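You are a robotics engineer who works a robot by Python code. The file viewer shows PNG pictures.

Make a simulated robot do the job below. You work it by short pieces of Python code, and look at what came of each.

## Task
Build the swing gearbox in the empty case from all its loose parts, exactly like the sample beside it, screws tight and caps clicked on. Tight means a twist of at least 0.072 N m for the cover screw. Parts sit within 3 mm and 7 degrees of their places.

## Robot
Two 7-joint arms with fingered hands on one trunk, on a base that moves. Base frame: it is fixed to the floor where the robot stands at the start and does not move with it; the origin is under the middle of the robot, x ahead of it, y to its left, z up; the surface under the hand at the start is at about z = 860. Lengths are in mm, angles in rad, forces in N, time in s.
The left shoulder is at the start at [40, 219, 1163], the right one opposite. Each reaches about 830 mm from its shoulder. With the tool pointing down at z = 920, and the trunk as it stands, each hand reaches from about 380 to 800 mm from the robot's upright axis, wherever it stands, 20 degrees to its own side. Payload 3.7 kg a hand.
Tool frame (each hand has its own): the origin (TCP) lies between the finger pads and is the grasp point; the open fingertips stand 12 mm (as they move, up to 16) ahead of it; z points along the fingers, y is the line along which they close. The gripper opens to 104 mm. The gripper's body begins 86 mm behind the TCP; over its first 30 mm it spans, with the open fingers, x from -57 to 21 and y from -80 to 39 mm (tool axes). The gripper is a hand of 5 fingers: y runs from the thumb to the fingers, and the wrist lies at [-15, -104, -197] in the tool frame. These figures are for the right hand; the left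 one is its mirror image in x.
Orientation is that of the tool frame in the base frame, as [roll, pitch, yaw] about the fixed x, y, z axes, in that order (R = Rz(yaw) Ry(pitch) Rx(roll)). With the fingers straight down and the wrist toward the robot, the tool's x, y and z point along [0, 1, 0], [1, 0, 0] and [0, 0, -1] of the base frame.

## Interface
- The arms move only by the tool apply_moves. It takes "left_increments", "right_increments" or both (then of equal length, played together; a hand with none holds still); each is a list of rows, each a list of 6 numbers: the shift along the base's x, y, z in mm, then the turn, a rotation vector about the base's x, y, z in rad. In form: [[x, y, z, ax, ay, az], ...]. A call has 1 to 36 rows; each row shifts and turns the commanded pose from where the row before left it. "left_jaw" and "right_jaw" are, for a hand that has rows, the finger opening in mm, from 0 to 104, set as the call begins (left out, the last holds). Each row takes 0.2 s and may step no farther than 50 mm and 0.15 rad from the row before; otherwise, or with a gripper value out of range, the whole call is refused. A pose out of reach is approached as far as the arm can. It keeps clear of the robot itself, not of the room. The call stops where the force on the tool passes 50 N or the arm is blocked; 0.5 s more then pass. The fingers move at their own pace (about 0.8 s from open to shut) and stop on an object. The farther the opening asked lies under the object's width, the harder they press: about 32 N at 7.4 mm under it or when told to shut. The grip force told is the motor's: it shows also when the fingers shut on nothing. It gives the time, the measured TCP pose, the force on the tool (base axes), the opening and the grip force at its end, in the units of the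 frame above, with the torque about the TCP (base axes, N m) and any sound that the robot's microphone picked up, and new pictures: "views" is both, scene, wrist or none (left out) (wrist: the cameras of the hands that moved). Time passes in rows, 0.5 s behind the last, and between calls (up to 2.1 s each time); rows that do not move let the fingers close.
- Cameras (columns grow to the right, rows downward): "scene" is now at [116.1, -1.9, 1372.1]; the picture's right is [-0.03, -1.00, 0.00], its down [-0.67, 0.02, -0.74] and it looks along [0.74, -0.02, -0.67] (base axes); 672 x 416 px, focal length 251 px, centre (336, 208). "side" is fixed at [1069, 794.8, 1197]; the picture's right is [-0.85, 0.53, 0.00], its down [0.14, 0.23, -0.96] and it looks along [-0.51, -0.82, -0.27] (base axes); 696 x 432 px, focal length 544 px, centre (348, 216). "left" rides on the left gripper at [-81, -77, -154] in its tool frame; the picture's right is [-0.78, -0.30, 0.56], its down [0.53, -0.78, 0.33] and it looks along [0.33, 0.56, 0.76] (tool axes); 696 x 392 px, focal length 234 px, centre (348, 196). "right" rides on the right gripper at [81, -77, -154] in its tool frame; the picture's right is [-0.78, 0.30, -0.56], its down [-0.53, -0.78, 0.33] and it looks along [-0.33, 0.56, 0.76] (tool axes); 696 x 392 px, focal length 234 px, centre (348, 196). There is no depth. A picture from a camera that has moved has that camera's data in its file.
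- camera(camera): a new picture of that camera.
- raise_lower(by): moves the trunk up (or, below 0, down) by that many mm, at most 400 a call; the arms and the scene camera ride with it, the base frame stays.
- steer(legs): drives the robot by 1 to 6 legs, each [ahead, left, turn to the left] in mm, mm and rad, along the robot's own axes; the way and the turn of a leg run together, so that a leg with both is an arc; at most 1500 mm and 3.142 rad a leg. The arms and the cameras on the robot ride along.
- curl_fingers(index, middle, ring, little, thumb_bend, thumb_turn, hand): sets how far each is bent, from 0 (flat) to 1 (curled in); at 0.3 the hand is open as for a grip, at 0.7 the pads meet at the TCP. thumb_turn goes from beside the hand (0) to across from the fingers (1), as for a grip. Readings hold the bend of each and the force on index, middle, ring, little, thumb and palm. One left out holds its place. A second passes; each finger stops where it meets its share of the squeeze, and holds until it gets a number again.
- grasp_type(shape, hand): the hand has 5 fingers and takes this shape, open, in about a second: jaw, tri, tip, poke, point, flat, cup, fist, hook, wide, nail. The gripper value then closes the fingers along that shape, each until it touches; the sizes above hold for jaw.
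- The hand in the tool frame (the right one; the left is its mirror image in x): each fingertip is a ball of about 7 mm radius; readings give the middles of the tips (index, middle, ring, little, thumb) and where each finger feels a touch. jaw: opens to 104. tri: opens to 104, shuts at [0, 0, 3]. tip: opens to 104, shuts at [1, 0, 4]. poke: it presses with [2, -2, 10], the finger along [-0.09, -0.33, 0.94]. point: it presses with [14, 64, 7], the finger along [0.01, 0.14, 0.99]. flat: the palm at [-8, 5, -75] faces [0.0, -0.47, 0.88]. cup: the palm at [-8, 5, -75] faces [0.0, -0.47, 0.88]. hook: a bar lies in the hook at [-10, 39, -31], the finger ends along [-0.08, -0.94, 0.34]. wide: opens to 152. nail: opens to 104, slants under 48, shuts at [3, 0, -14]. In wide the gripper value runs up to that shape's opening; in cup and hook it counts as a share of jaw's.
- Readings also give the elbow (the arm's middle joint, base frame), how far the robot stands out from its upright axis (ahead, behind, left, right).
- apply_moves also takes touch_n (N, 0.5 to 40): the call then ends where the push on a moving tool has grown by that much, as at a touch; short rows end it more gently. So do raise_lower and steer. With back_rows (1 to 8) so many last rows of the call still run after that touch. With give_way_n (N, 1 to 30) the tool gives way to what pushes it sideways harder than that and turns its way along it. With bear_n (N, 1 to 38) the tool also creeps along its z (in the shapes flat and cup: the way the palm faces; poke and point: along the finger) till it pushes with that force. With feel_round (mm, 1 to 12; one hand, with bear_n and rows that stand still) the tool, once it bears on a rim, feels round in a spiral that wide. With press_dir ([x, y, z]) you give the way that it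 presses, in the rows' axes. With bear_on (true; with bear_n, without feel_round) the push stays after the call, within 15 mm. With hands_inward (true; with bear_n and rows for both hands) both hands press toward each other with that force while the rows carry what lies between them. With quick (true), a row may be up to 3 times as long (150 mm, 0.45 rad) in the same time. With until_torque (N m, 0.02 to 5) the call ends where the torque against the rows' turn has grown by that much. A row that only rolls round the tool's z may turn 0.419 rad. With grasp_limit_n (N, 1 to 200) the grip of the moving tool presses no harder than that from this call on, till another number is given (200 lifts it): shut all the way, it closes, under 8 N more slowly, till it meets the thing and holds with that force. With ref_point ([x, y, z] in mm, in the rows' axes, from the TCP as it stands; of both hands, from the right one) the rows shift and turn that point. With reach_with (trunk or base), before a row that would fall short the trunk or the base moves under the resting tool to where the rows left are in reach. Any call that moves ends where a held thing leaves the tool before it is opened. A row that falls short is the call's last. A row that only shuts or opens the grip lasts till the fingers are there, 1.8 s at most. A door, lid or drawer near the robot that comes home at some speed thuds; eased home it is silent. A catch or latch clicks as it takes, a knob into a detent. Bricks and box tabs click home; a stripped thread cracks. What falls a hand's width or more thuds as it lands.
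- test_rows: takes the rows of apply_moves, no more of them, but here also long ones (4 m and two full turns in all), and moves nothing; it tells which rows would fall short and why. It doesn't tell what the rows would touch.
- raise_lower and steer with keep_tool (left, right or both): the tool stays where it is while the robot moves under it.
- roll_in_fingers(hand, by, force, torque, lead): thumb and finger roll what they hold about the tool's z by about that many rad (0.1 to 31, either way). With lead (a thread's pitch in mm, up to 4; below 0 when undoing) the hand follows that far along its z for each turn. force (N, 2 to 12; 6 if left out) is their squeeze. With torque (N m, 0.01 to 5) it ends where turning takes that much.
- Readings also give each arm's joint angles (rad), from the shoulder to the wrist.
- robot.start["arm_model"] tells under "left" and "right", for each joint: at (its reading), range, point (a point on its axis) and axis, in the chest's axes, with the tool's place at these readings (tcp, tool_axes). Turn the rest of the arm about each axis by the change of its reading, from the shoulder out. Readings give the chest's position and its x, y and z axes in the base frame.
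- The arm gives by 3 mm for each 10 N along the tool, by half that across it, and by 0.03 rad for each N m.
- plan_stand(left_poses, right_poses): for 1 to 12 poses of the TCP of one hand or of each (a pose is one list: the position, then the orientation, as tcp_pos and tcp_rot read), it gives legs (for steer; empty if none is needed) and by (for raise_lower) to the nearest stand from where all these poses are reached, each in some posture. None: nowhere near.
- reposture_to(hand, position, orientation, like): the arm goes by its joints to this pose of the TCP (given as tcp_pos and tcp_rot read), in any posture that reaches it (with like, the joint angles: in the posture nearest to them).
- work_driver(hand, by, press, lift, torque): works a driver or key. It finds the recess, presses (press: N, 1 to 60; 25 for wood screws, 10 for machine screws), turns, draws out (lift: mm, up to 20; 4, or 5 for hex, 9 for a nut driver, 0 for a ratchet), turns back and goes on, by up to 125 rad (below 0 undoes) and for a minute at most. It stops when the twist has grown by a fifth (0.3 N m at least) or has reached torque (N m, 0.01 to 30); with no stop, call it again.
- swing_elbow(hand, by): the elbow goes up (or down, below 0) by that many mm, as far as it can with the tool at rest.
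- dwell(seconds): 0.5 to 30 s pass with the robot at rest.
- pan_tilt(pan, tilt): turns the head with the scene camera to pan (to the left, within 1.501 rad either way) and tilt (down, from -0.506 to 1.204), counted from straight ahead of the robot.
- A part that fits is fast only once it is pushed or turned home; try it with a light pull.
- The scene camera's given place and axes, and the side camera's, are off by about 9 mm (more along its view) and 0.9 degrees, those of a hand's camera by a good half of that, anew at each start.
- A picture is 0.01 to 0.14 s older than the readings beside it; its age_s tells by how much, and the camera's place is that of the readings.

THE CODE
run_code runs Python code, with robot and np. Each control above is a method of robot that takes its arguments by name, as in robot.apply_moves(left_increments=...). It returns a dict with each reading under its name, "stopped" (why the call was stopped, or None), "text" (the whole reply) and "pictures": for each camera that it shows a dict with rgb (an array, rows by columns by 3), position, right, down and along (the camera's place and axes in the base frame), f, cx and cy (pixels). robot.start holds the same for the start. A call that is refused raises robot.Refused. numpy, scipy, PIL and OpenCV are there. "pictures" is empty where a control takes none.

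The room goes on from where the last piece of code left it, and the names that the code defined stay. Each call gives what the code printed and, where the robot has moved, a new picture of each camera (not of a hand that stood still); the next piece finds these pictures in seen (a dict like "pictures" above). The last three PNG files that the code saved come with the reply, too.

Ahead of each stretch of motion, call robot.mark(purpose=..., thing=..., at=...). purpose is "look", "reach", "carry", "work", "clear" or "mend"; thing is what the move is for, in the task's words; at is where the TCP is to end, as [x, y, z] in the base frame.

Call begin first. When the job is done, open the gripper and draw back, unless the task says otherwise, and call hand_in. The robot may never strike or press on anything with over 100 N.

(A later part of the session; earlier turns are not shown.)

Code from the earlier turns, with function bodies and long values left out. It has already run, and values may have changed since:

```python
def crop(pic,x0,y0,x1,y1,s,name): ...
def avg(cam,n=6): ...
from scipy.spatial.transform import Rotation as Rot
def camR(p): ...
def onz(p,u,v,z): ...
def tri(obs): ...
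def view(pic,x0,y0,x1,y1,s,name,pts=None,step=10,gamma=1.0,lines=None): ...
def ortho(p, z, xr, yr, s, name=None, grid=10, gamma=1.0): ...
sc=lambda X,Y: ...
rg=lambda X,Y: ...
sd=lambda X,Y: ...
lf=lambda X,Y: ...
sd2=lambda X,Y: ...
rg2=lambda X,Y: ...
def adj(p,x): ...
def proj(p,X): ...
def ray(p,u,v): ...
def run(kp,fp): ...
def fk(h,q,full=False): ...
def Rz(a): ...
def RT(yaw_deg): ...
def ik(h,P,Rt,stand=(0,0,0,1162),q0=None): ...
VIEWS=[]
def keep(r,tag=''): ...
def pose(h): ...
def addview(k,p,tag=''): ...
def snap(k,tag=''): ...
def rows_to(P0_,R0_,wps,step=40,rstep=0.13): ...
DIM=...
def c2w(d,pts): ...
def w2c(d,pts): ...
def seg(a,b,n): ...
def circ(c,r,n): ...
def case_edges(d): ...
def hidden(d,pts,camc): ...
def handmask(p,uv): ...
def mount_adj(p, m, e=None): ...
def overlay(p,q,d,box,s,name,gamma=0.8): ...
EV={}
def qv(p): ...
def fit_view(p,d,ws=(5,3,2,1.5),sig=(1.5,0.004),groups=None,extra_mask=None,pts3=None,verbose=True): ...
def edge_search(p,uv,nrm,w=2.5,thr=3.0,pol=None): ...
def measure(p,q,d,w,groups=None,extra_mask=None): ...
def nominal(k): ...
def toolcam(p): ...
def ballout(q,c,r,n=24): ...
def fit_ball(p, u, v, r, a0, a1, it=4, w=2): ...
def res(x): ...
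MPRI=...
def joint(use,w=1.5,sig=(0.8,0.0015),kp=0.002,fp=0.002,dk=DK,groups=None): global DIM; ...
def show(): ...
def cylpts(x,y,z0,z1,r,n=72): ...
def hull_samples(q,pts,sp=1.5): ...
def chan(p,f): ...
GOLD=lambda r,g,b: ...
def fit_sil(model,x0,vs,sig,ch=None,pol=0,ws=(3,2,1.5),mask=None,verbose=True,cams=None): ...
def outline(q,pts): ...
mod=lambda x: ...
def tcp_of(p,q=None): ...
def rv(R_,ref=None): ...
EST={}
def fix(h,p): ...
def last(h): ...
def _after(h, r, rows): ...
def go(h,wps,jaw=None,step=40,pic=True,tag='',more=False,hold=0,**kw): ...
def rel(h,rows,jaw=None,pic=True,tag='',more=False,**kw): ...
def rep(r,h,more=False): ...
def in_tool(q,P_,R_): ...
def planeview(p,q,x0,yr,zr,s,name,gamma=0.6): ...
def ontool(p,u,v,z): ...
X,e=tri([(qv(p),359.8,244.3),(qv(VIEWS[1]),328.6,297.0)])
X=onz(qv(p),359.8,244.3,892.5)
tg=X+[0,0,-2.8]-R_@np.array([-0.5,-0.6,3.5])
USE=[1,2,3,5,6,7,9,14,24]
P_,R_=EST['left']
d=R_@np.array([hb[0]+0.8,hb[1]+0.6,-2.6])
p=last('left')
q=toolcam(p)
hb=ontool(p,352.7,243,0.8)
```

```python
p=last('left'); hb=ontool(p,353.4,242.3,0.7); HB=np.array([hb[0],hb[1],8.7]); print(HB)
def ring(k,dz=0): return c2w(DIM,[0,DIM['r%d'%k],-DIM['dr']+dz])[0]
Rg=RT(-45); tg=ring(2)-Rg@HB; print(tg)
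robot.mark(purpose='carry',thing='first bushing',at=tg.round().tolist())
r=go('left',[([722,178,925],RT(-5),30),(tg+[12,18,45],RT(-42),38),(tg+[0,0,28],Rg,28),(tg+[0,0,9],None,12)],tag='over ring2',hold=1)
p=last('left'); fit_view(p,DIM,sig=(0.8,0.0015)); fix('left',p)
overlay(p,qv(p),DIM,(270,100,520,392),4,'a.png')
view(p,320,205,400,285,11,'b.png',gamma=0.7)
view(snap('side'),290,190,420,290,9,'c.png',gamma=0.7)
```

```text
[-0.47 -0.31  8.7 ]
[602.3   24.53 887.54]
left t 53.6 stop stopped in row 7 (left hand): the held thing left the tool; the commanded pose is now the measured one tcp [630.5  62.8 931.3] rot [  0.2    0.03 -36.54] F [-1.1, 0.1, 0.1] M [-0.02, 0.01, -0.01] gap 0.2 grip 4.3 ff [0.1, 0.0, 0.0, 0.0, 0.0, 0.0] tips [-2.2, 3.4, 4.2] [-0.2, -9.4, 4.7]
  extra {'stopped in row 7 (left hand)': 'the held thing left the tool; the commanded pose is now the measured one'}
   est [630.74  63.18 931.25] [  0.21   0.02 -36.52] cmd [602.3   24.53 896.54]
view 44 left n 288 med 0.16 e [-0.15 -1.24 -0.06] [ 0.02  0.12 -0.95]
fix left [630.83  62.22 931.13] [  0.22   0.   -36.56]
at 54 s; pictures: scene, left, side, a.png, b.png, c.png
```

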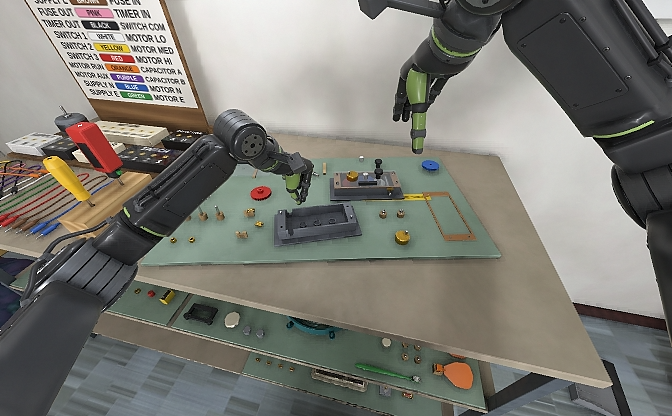

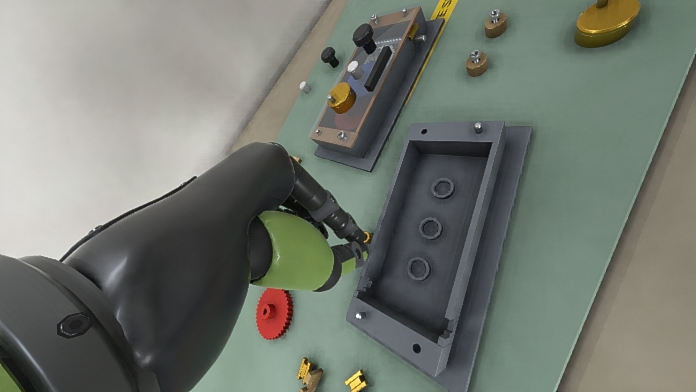

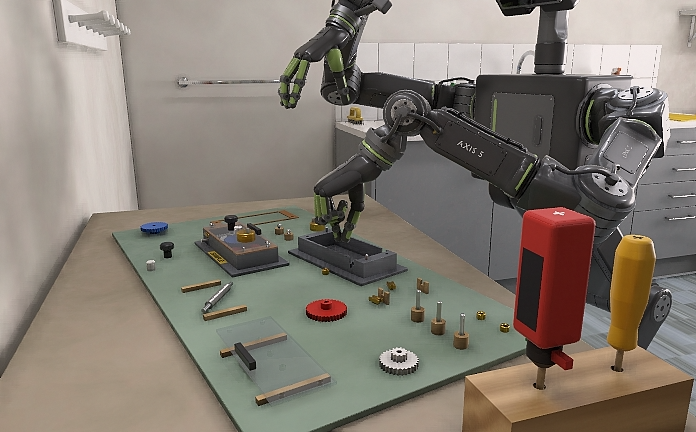

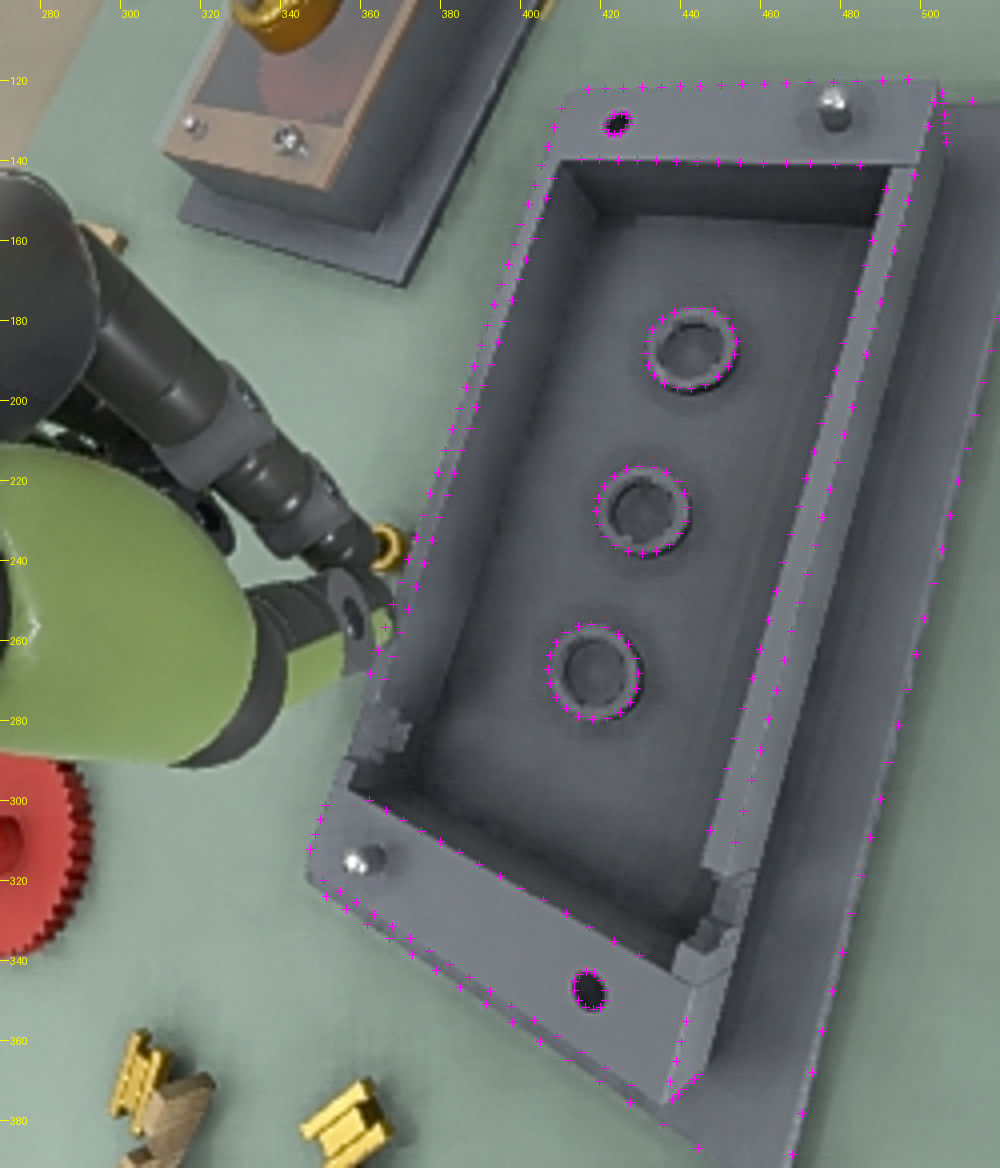

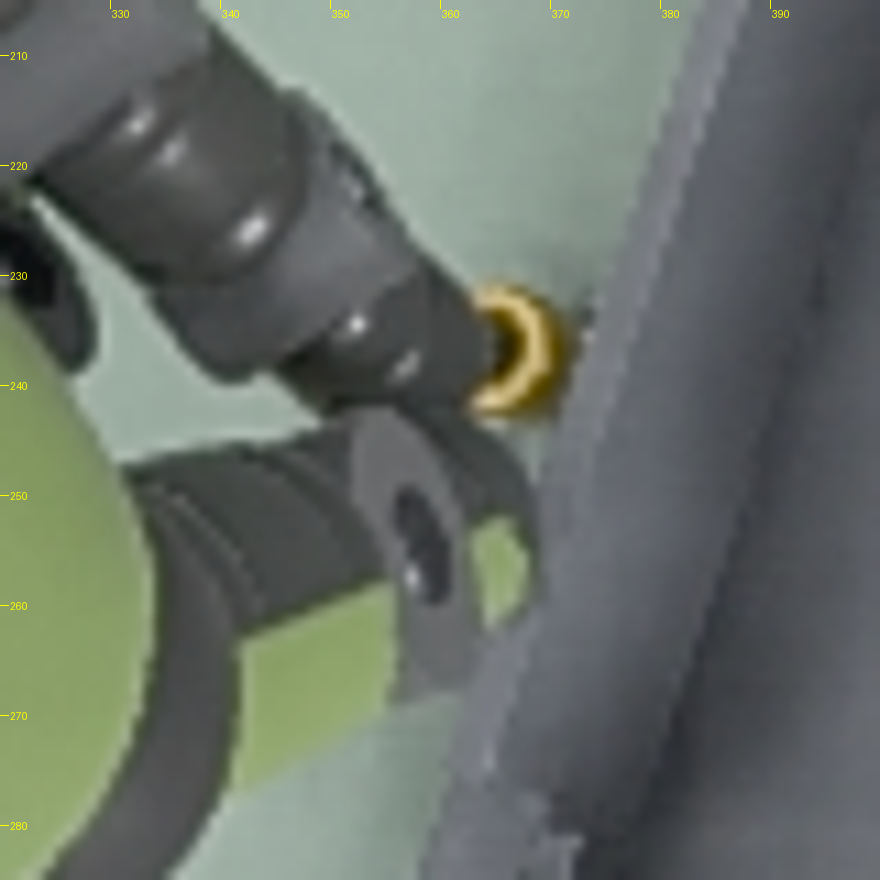

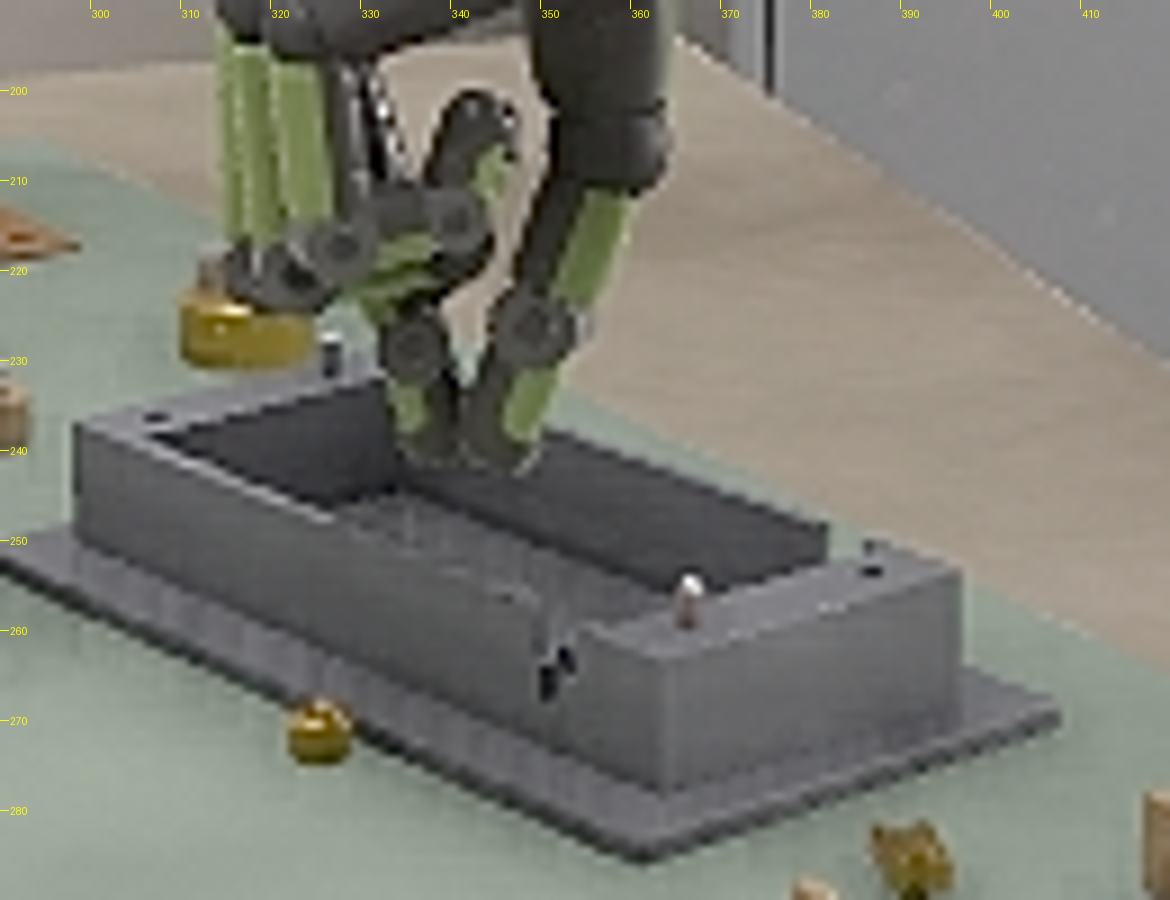

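```python
print([(v['id'],v['cam'],v['tag']) for v in VIEWS[26:]])
pC=last('left'); sideV=[v for v in VIEWS if v['cam']=='side']
DROP,e=tri([(qv(pC),365.2,236.7),(qv(VIEWS[1]),325.5,269.8)]); print('dropped',DROP,e,w2c(DIM,DROP))
def sidecam(): return qv(VIEWS[1])
def onx(q,u,v,x):
    d=ray(q,u,v); return q['position']+d*(x-q['position'][0])/d[0]
pn=VIEWS[31]; fit_view(pn,DIM,sig=(0.8,0.0015)); P_,R_=tcp_of(pn); qs=in_tool(sidecam(),P_,R_); ql=toolcam(pn)
print('thumb IP side',onx(qs,351,283.8,6),'left',onx(ql,361.5,280.3,-10))
print('thumb IP outer',onx(qs,356.5,284,6),'bottom',onx(qs,351,288.8,6))
print('index DIP',onx(qs,312.6,294.5,3),'PIP',onx(qs,301.6,283,3), 'left DIP',onx(ql,339,200,-10))
print('bushing bottom',onx(qs,328.4,295.3,-3))
for nm,u,v,x in [('mid PIP',316.5,289,18),('ring PIP',329.5,288.3,34),('little PIP',341,284,50),('little DIP',349.5,272.5,46),('ring bottom',327,293.2,34),('little bottom',340,288.5,50)]: print(nm,onx(qs,u,v,x))
planeview(VIEWS[32],qs,0,(-70,70),(-70,20),9,'a.png')
# true side view of the tip shape
P2,R2=tcp_of(pC); q2=in_tool(sidecam(),P2,R2); print('view dir',-q2['position']/np.linalg.norm(q2['position']))
planeview(last('side'),q2,0,(-70,70),(-70,20),9,'b.png')
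for nm,a,b in [('ring PIP',(329.5,288.3),(322.5,220.3)),('little PIP',(341,284),(328,217)),('little DIP',(349.5,272.5),(340.3,214.3))]:
    print(nm,tri([(qs,*a),(q2,*b)]))
```

```text
[(26, 'left', 'nail hover2'), (27, 'side', ''), (28, 'left', 'nail down'), (29, 'left', 'nail shut'), (30, 'left', 'nail lift'), (31, 'left', 'over hub'), (32, 'side', ''), (33, 'left', 'on hub'), (34, 'side', ''), (35, 'left', 'tip over hub'), (36, 'side', ''), (37, 'left', 'at hub bushing'), (38, 'left', 'tip shut'), (39, 'side', ''), (40, 'left', 're-open'), (41, 'left', 'tip shut'), (42, 'left', 'tip lift'), (43, 'side', ''), (44, 'left', 'over ring2'), (45, 'side', '')]
dropped [658.38  57.89 875.42] [[-0.1, -0.3], [0.1, 0.0]] [[ 60.75  23.16 -24.58]]
view 31 left n 17 med 0.05 e [-0.05 -0.27  0.17] [-0.    0.03 -0.07]
thumb IP side [  6.   -31.8  -18.07] left [-10.   -35.12 -24.49]
thumb IP outer [  6.   -40.86 -15.72] bottom [  6.   -31.77 -10.64]
index DIP [  3.    26.94 -14.99] PIP [  3.    42.76 -35.01] left DIP [-10.    26.22 -17.43]
bushing bottom [-3.   -0.71 -5.01]
mid PIP [ 18.    28.99 -28.74]
ring PIP [ 34.    18.69 -33.05]
little PIP [ 50.    11.06 -42.85]
little DIP [ 46.    -4.23 -53.78]
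ring bottom [ 34.    22.5  -27.16]
little bottom [ 50.    12.61 -37.08]
view dir [-0.95  0.09  0.3 ]
ring PIP (array([ 43.99,  24.46, -37.83]), [[-0.0, 0.1], [0.1, -0.0]])
little PIP (array([ 55.77,  14.53, -46.05]), [[-0.0, -0.3], [-0.0, 0.3]])
little DIP (array([ 45.92,  -4.1 , -50.98]), [[-0.1, 2.1], [0.5, -1.6]])
at 54 s; pictures: a.png, b.png
```

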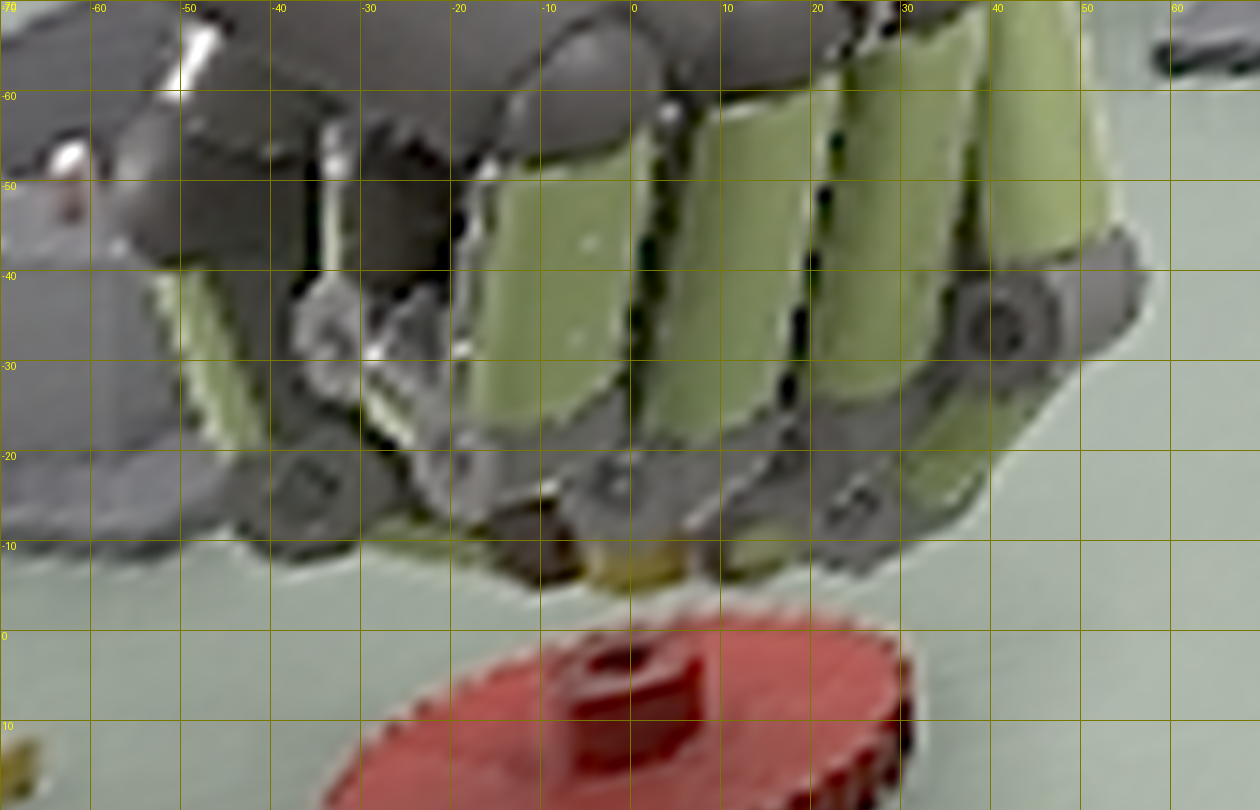

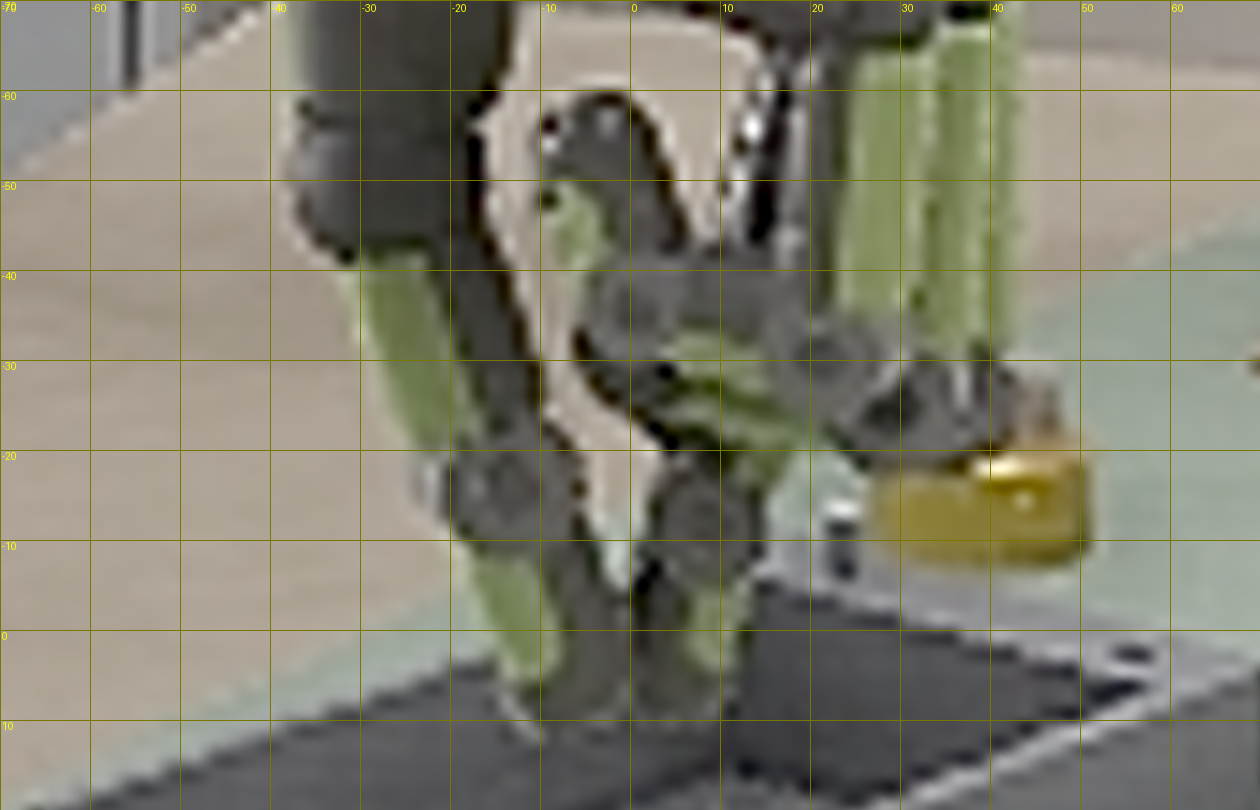

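```python
def RTT(yaw,tilt_y=0,tilt_x=0): return RT(yaw)@Rot.from_euler('yx',[tilt_y,tilt_x],degrees=True).as_matrix()
Rg=RTT(-78,2.5); print(Rg[:,0])
ZM=869.5
NC=np.array([-2.7,-0.3,-6.8])   # nail pinch centre at the nails' underside (left)
tg=np.r_[DROP[:2],ZM]-Rg@NC; print(tg)
robot.mark(purpose='mend',thing='first bushing',at=tg.round().tolist())
r=keep(robot.grasp_type(shape='nail',hand='left'))
r=go('left',[(tg+[0,0,52],Rg,20),(tg+[0,0,18],None,12)],jaw=24,grasp_limit_n=20,tag='nail over dropped',hold=1)
p=last('left'); fit_view(p,DIM,sig=(0.8,0.0015)); fix('left',p); q=toolcam(p)
view(p,300,180,400,300,9,'a.png',gamma=0.7,lines=[ballout(q,p['tips'][j],7) for j in(0,4)])
view(snap('side'),270,190,400,290,9,'c.png',gamma=0.7)
```

```text
[0.98 0.21 0.04]
[661.37  58.22 862.82]
left t 57.1 stop None tcp [662.   58.6 880.7] rot [  1.98  -1.89 -78.07] F [1.0, 0.0, 0.0] M [-0.04, -0.01, 0.0] gap 24.4 grip 0.1 ff [0.1, 0.0, 0.0, 0.1, 0.0, 0.0] tips [-3.0, 18.9, -13.2] [-2.3, -20.1, -15.4]
   est [661.72  57.95 881.04] [  2.06  -1.85 -78.02] cmd [661.37  58.22 880.82]
view 46 left n 306 med 0.21 e [ 1.28 -0.05 -0.9 ] [-0.2   3.7  -0.47]
fix left [662.63  56.82 880.41] [  1.93  -1.85 -78.04]
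at 57 s; pictures: scene, left, side, a.png, c.png
```

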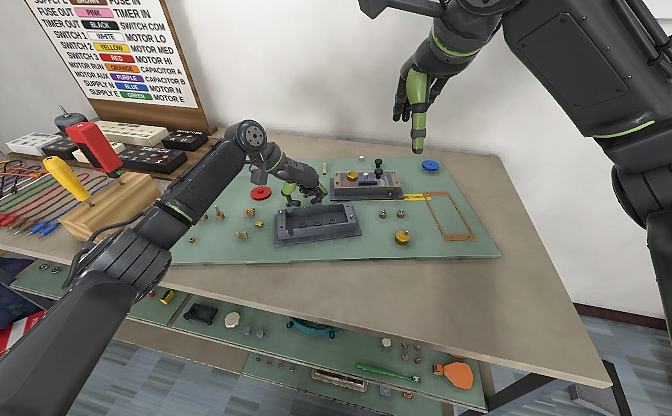

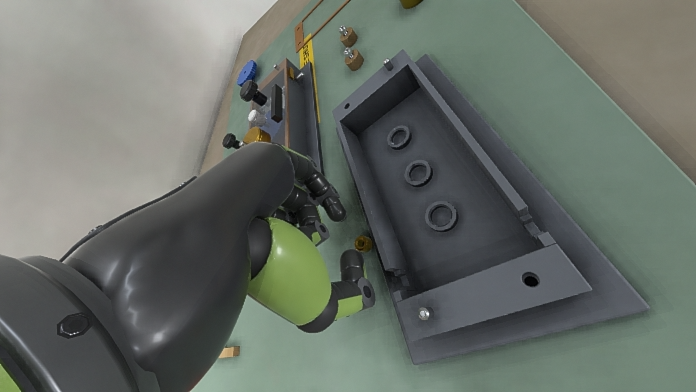

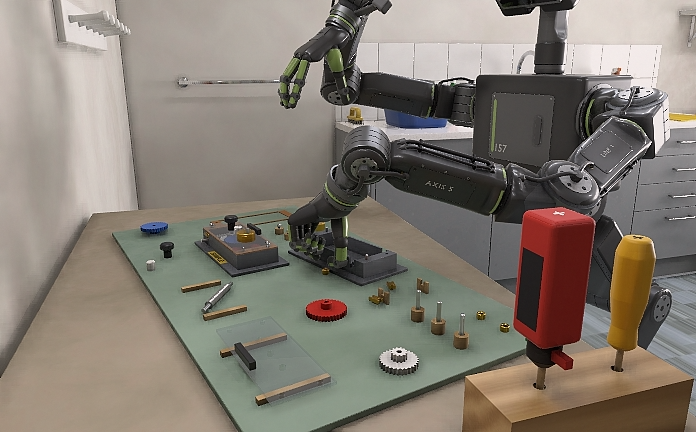

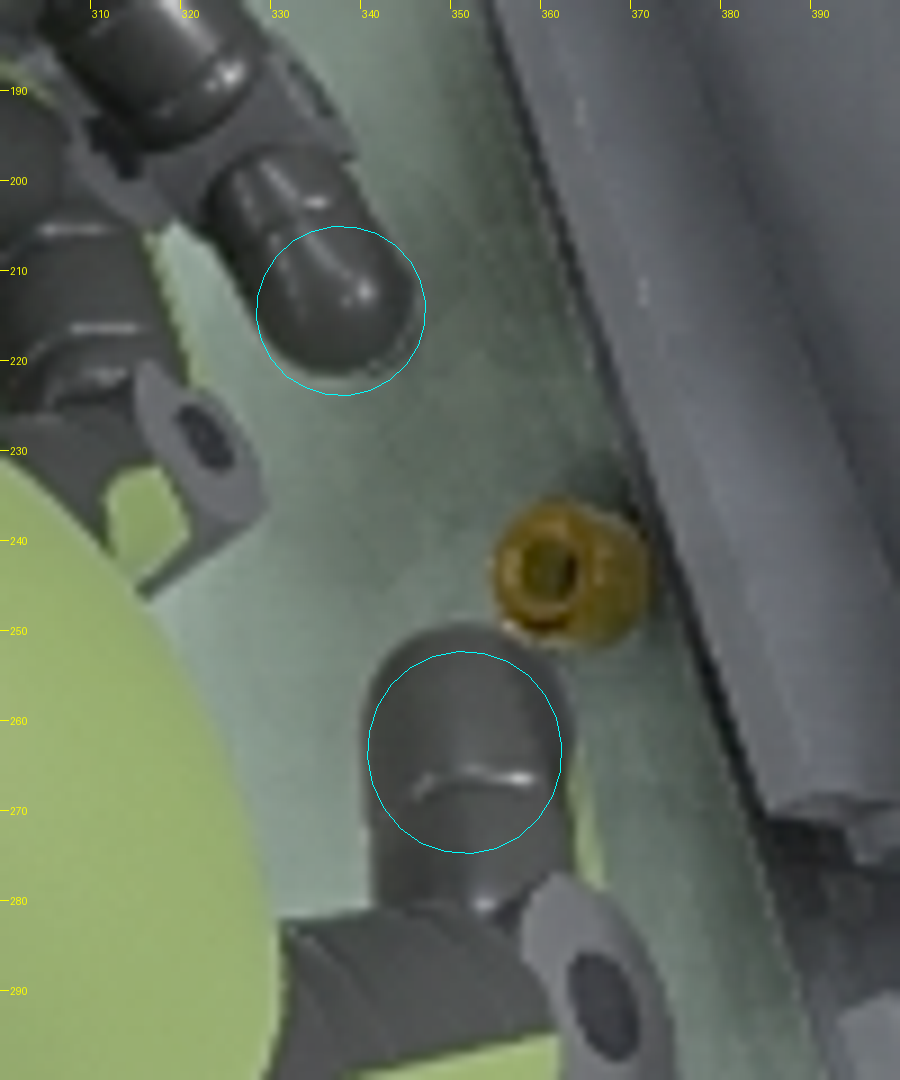

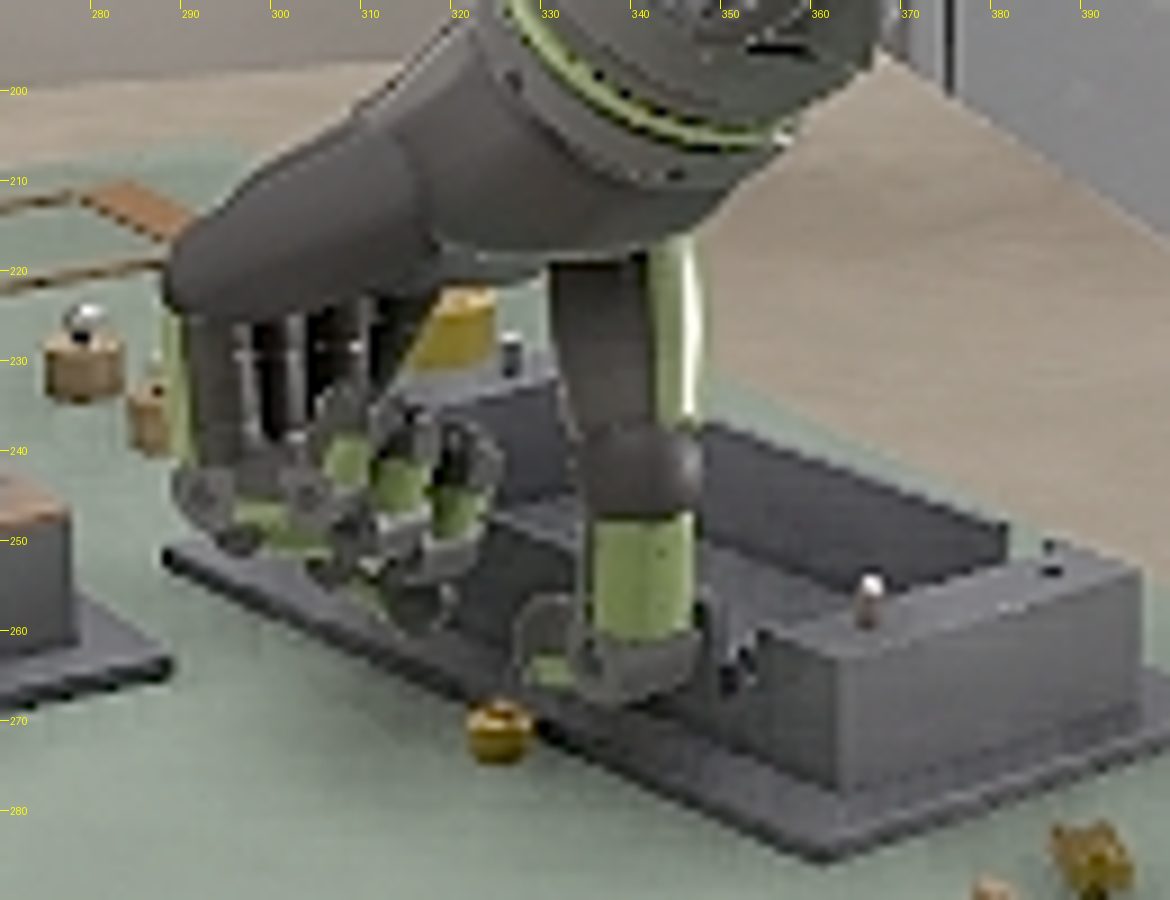

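```python
USE=[1,2,3,5,6,7,9,14,24,44,46]
o=joint(USE,1.5); show()
for i in USE: print(i,EV[i]*[1,1,1,1000,1000,1000])
fix('left',p); P_,R_=EST['left']
ZM=DIM['zt']-DIM['db']-4; print('mat',ZM)
X=onz(qv(p),361,243.3,ZM+8); print(X,w2c(DIM,X))
tg=np.r_[X[:2],ZM]-R_@NC; print(tg)
d=tg-P_
r=rel('left',[[d[0],d[1],-7],[0,0,d[2]+7+4]]+[[0,0,-2]]*4,touch_n=3,tag='nail down')
view(last('left'),300,180,400,300,9,'a.png',gamma=0.6)
```

```text
{'cx': 601.054, 'cy': 27.02, 'th': 0.14, 'zt': 900.995, 'hw': 36.949, 'hl': 90.103, 'ihw': 33.066, 'ihl': 72.211, 'bw': 51.953, 'bl': 101.973, 'db': 26.624, 'dr': 21.082, 'r1': 33.022, 'r2': -2.034, 'r3': -39.074, 'ro': 9.351, 'ha': 22.02, 'hb': 81.069, 'hr': 2.705, 'df': 26.0}
side [-1.28 -4.13  5.05 -5.4   1.32 -1.85  0.   -0.02]
left [-2.33  1.13 12.28 -3.48  1.69 -3.28  0.02 -0.05]
right [ 0.97 -5.16 -0.24  2.13  3.29  3.6  -0.15  0.04]
1 [ 0. -0.  0. -0.  0.  0.]
2 [ 0.87  0.46  0.13  1.15 -0.96 -0.94]
3 [-0.5   0.63  0.75  0.37 -0.42  1.13]
5 [-0.41 -1.14 -0.48  0.05  0.59  0.86]
6 [ 0.81 -0.49 -0.58 -0.37  0.85 -0.89]
7 [ 0.14 -0.75 -0.95  0.1   0.56  0.02]
9 [-0.01  0.55  0.61  0.49 -0.16  0.88]
14 [-1.03  0.92  0.39 -0.35  0.24 -0.15]
24 [-0.3   0.18  0.31  1.28 -0.3   0.64]
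44 [-0.46 -0.6   0.24 -0.01 -0.59 -1.16]
46 [ 0.89  0.29 -0.49 -0.28  2.88 -0.51]
fix left [662.36  57.14 880.9 ] [  1.96  -1.89 -78.04]
mat 870.371176023106
[656.53  59.37 878.37] [[ 59.45  24.27 -22.62]]
[659.52  59.67 863.7 ]
left t 59.0 stop stopped in row 6 (left hand): the force on the tool changed by as much as was asked; the commanded pose now lies on the row's line, as far along as the tool got tcp [658.2  61.9 863. ] rot [  2.06  -1.79 -78.07] F [2.1, -0.2, 2.0] M [0.02, 0.05, 0.0] gap 24.4 grip 0.1 ff [0.1, 0.0, 0.0, 0.0, 2.6, 0.0] tips [-3.0, 18.9, -13.2] [-2.3, -20.1, -15.4]
  extra {'left_touch': [None, None, None, None, [-8.4, -20.5, -10.5]], 'stopped in row 6 (left hand)': "the force on the tool changed by as much as was asked; the commanded pose now lies on the row's line, as far along as the tool got"}
   est [657.74  61.89 863.83] [  2.1   -1.77 -78.07] cmd [659.52  59.67 859.7 ]
at 59 s; pictures: scene, left, side, a.png
```

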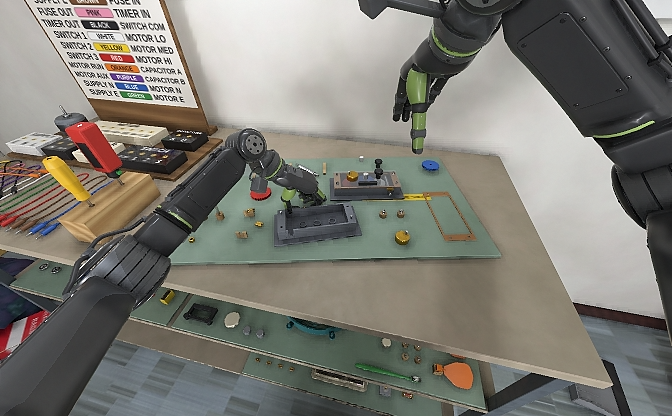

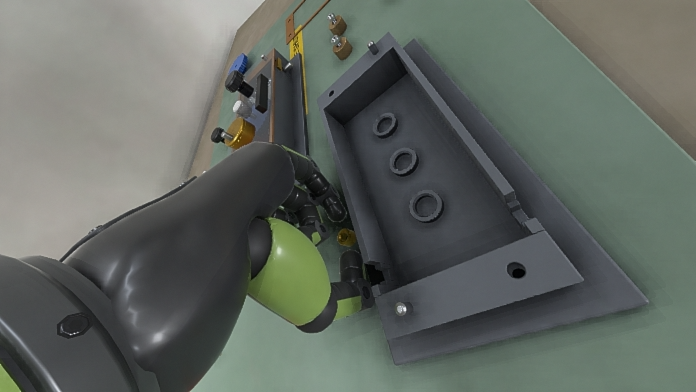

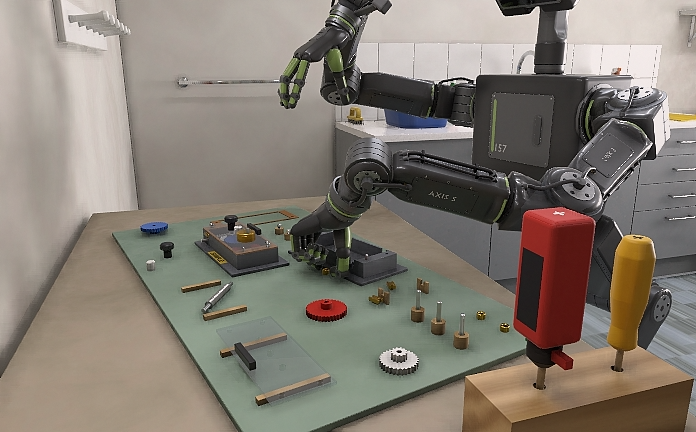

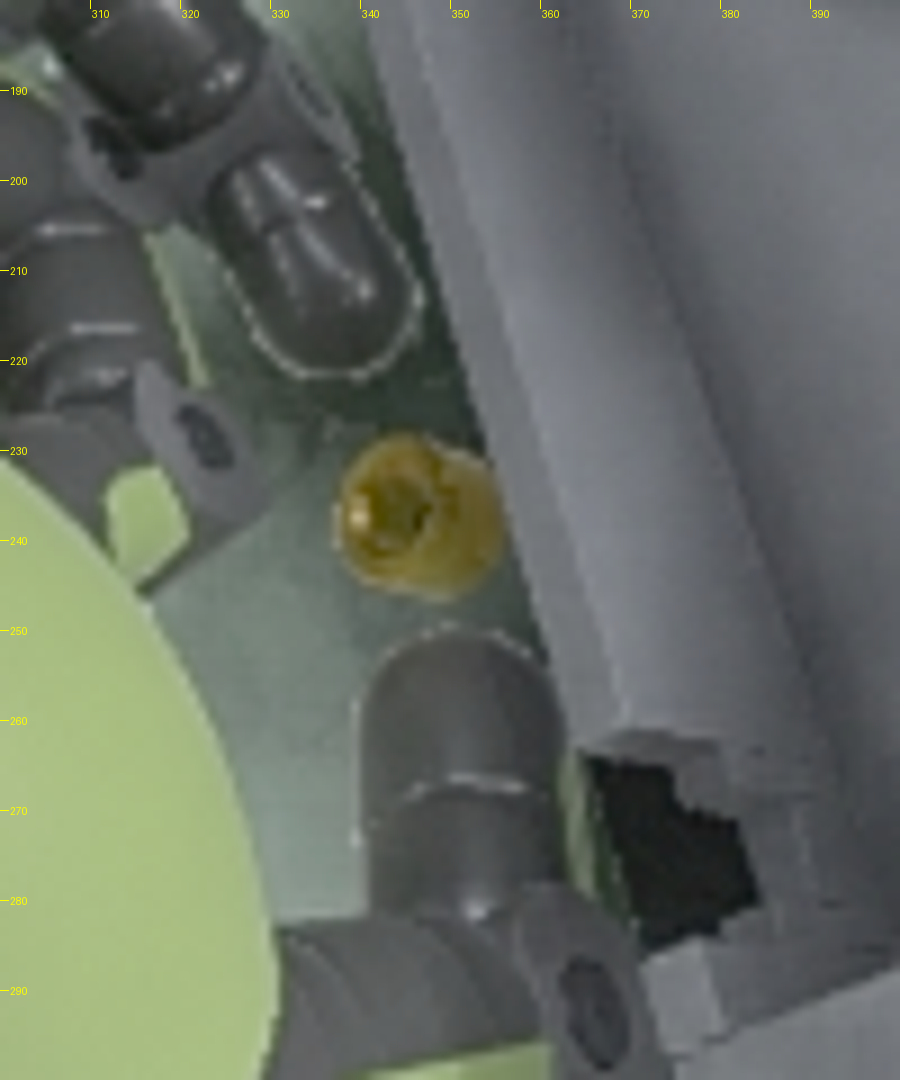

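```python
r=rel('left',[[0.7,0,0]]+[[0,0,0]]*5,jaw=0,grasp_limit_n=5,bear_n=3,tag='nail shut')
view(last('left'),300,180,400,300,9,'b.png',gamma=0.6)
robot.mark(purpose='carry',thing='first bushing',at=[659,61,872])
r=rel('left',[[0.3,0,3],[0.3,0,6]],tag='nail lift')
view(last('left'),300,180,400,300,9,'c.png',gamma=0.6)
```

```text
left t 61.9 stop None tcp [658.4  61.8 862.6] rot [  1.98  -1.89 -77.96] F [1.5, 0.6, 3.2] M [0.0, 0.01, -0.04] gap 6.3 grip 5.3 ff [5.6, 0.0, 0.1, 0.0, 6.8, 0.0] tips [-3.1, 8.9, -13.3] [-2.0, -12.3, -14.7]
  extra {'left_mean force': [1.23, 0.54, 3.06], 'left_touch': [[-0.4, 4.3, -8.6], None, None, None, [-1.9, -8.1, -11.0]], 'right_mean force': [-0.27, -0.04, -0.07]}
   est [658.42  61.62 863.92] [  2.06  -1.84 -78.01] cmd [658.44  61.89 863.83]
left t 62.8 stop None tcp [659.5  60.8 871.1] rot [  1.98  -1.89 -77.96] F [0.2, 0.1, -0.4] M [-0.01, -0.01, 0.0] gap 5.7 grip 4.9 ff [4.5, 0.0, 0.1, 0.0, 4.6, 0.0] tips [-4.2, 8.7, -12.5] [-2.0, -12.3, -14.7]
  extra {'left_touch': [[-0.6, 3.4, -8.8], None, None, None, [-1.2, -8.7, -10.4]]}
   est [659.48  60.8  871.89] [  2.03  -1.86 -77.97] cmd [659.02  61.62 872.92]
at 63 s; pictures: scene, left, side, b.png, c.png
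```

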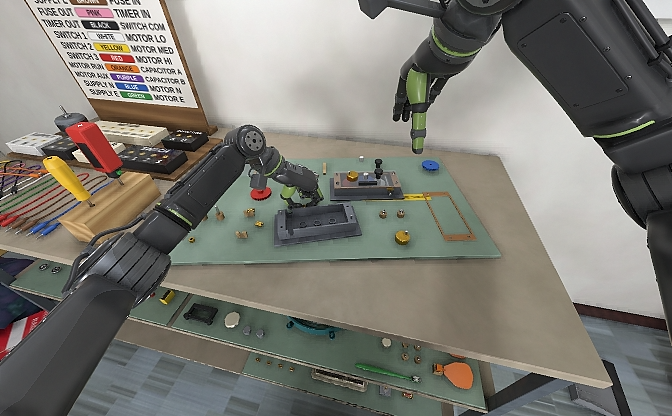

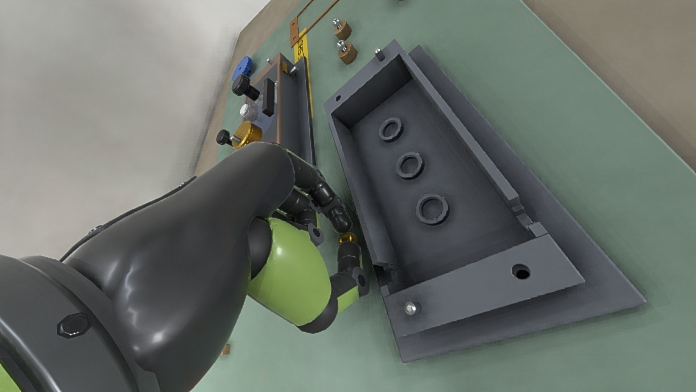

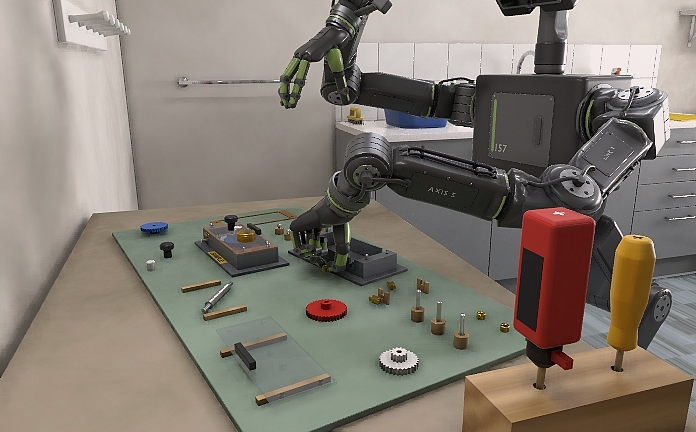

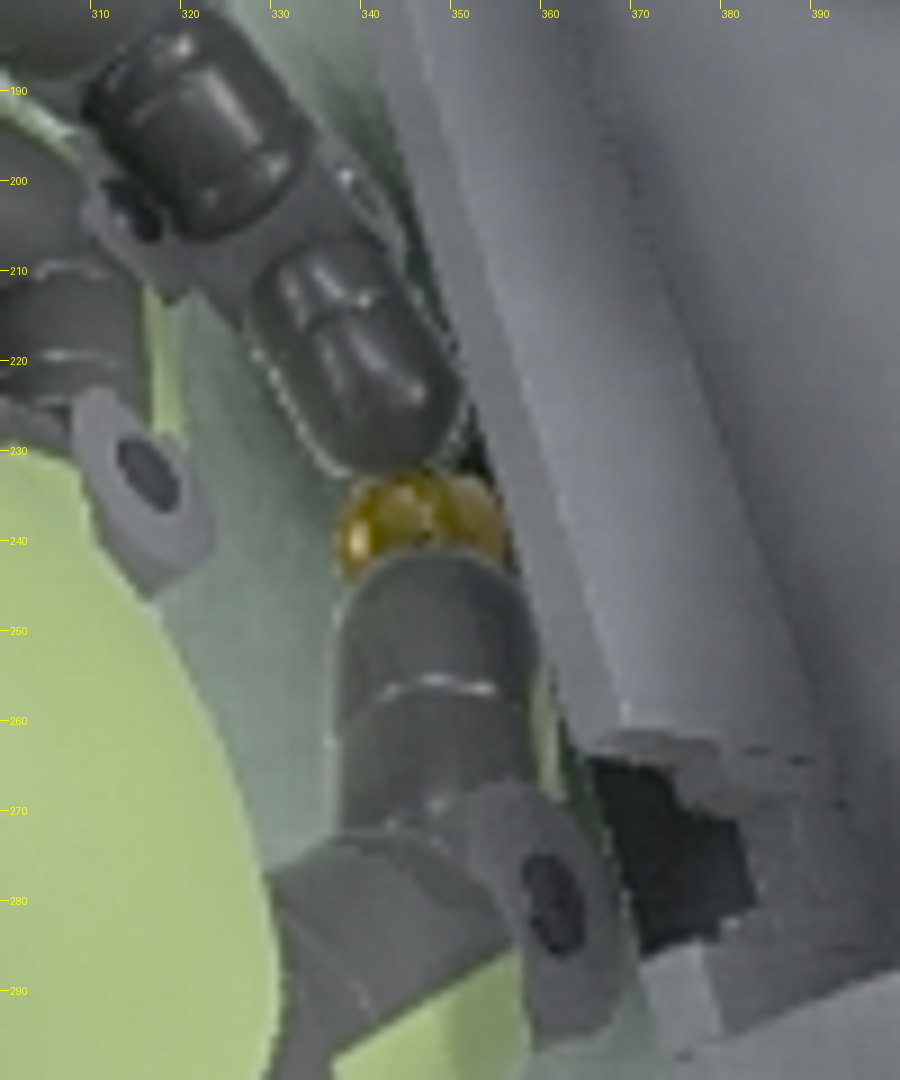

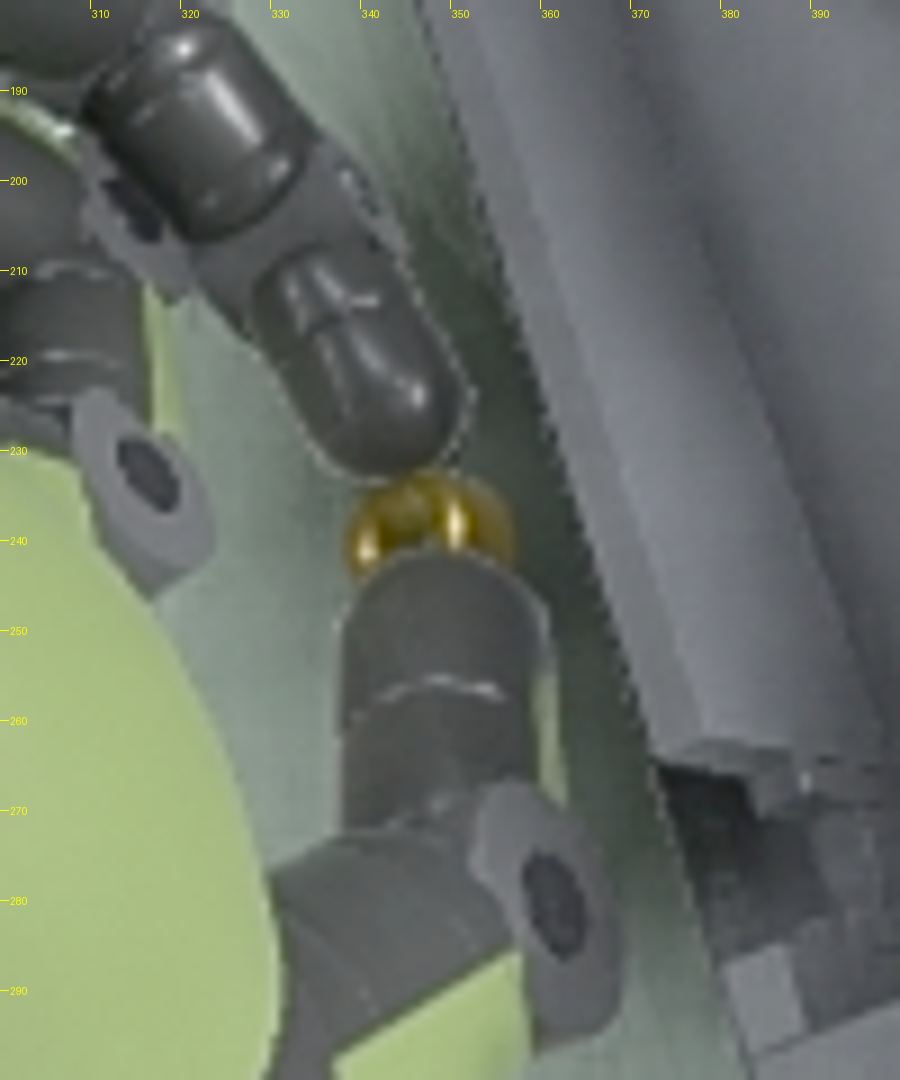

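```python
p=last('left'); hb=ontool(p,345,240.3,-13.8); HB=np.array([hb[0],hb[1],-5.8]); print(HB)
Rg=RTT(-84,2.5); tg=ring(2)-Rg@HB; print(tg); P_=EST['left'][0]
robot.mark(purpose='carry',thing='first bushing',at=tg.round().tolist())
r=go('left',[([P_[0],P_[1]-2,903],None,16),([P_[0]-12,P_[1]-8,908],None,16),(tg+[4,2,32],Rg,18),(tg+[0,0,22],None,12),(tg+[0,0,7],None,8)],tag='over ring2',hold=1)
p=last('left'); fit_view(p,DIM,sig=(0.8,0.0015)); fix('left',p)
view(p,320,205,400,285,11,'b.png',gamma=0.7,lines=[proj(qv(p),circ(ring(2),DIM['ro'],40)[0])])
view(snap('side'),290,190,420,290,9,'c.png',gamma=0.7)
```

```text
[-2.16 -2.62 -5.8 ]
[604.01  22.65 874.21]
left t 64.9 stop None tcp [604.3  22.7 879.8] rot [  1.89  -1.75 -83.86] F [0.3, 0.5, -0.1] M [0.0, -0.02, -0.02] gap 5.7 grip 5.2 ff [4.5, 0.0, 0.1, 0.1, 4.6, 0.0] tips [-4.2, 8.7, -12.5] [-2.0, -12.3, -14.7]
  extra {'left_touch': [[-1.7, 4.1, -9.0], None, None, None, [-1.0, -7.7, -9.5]]}
   est [604.02  22.71 880.93] [  1.93  -1.76 -83.92] cmd [604.01  22.65 881.21]
view 51 left n 146 med 0.18 e [ 1.32 -0.81 -0.98] [-0.15 -1.48  0.27]
fix left [605.3   21.98 880.84] [  1.89  -1.76 -83.88]
at 65 s; pictures: scene, left, side, b.png, c.png
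```

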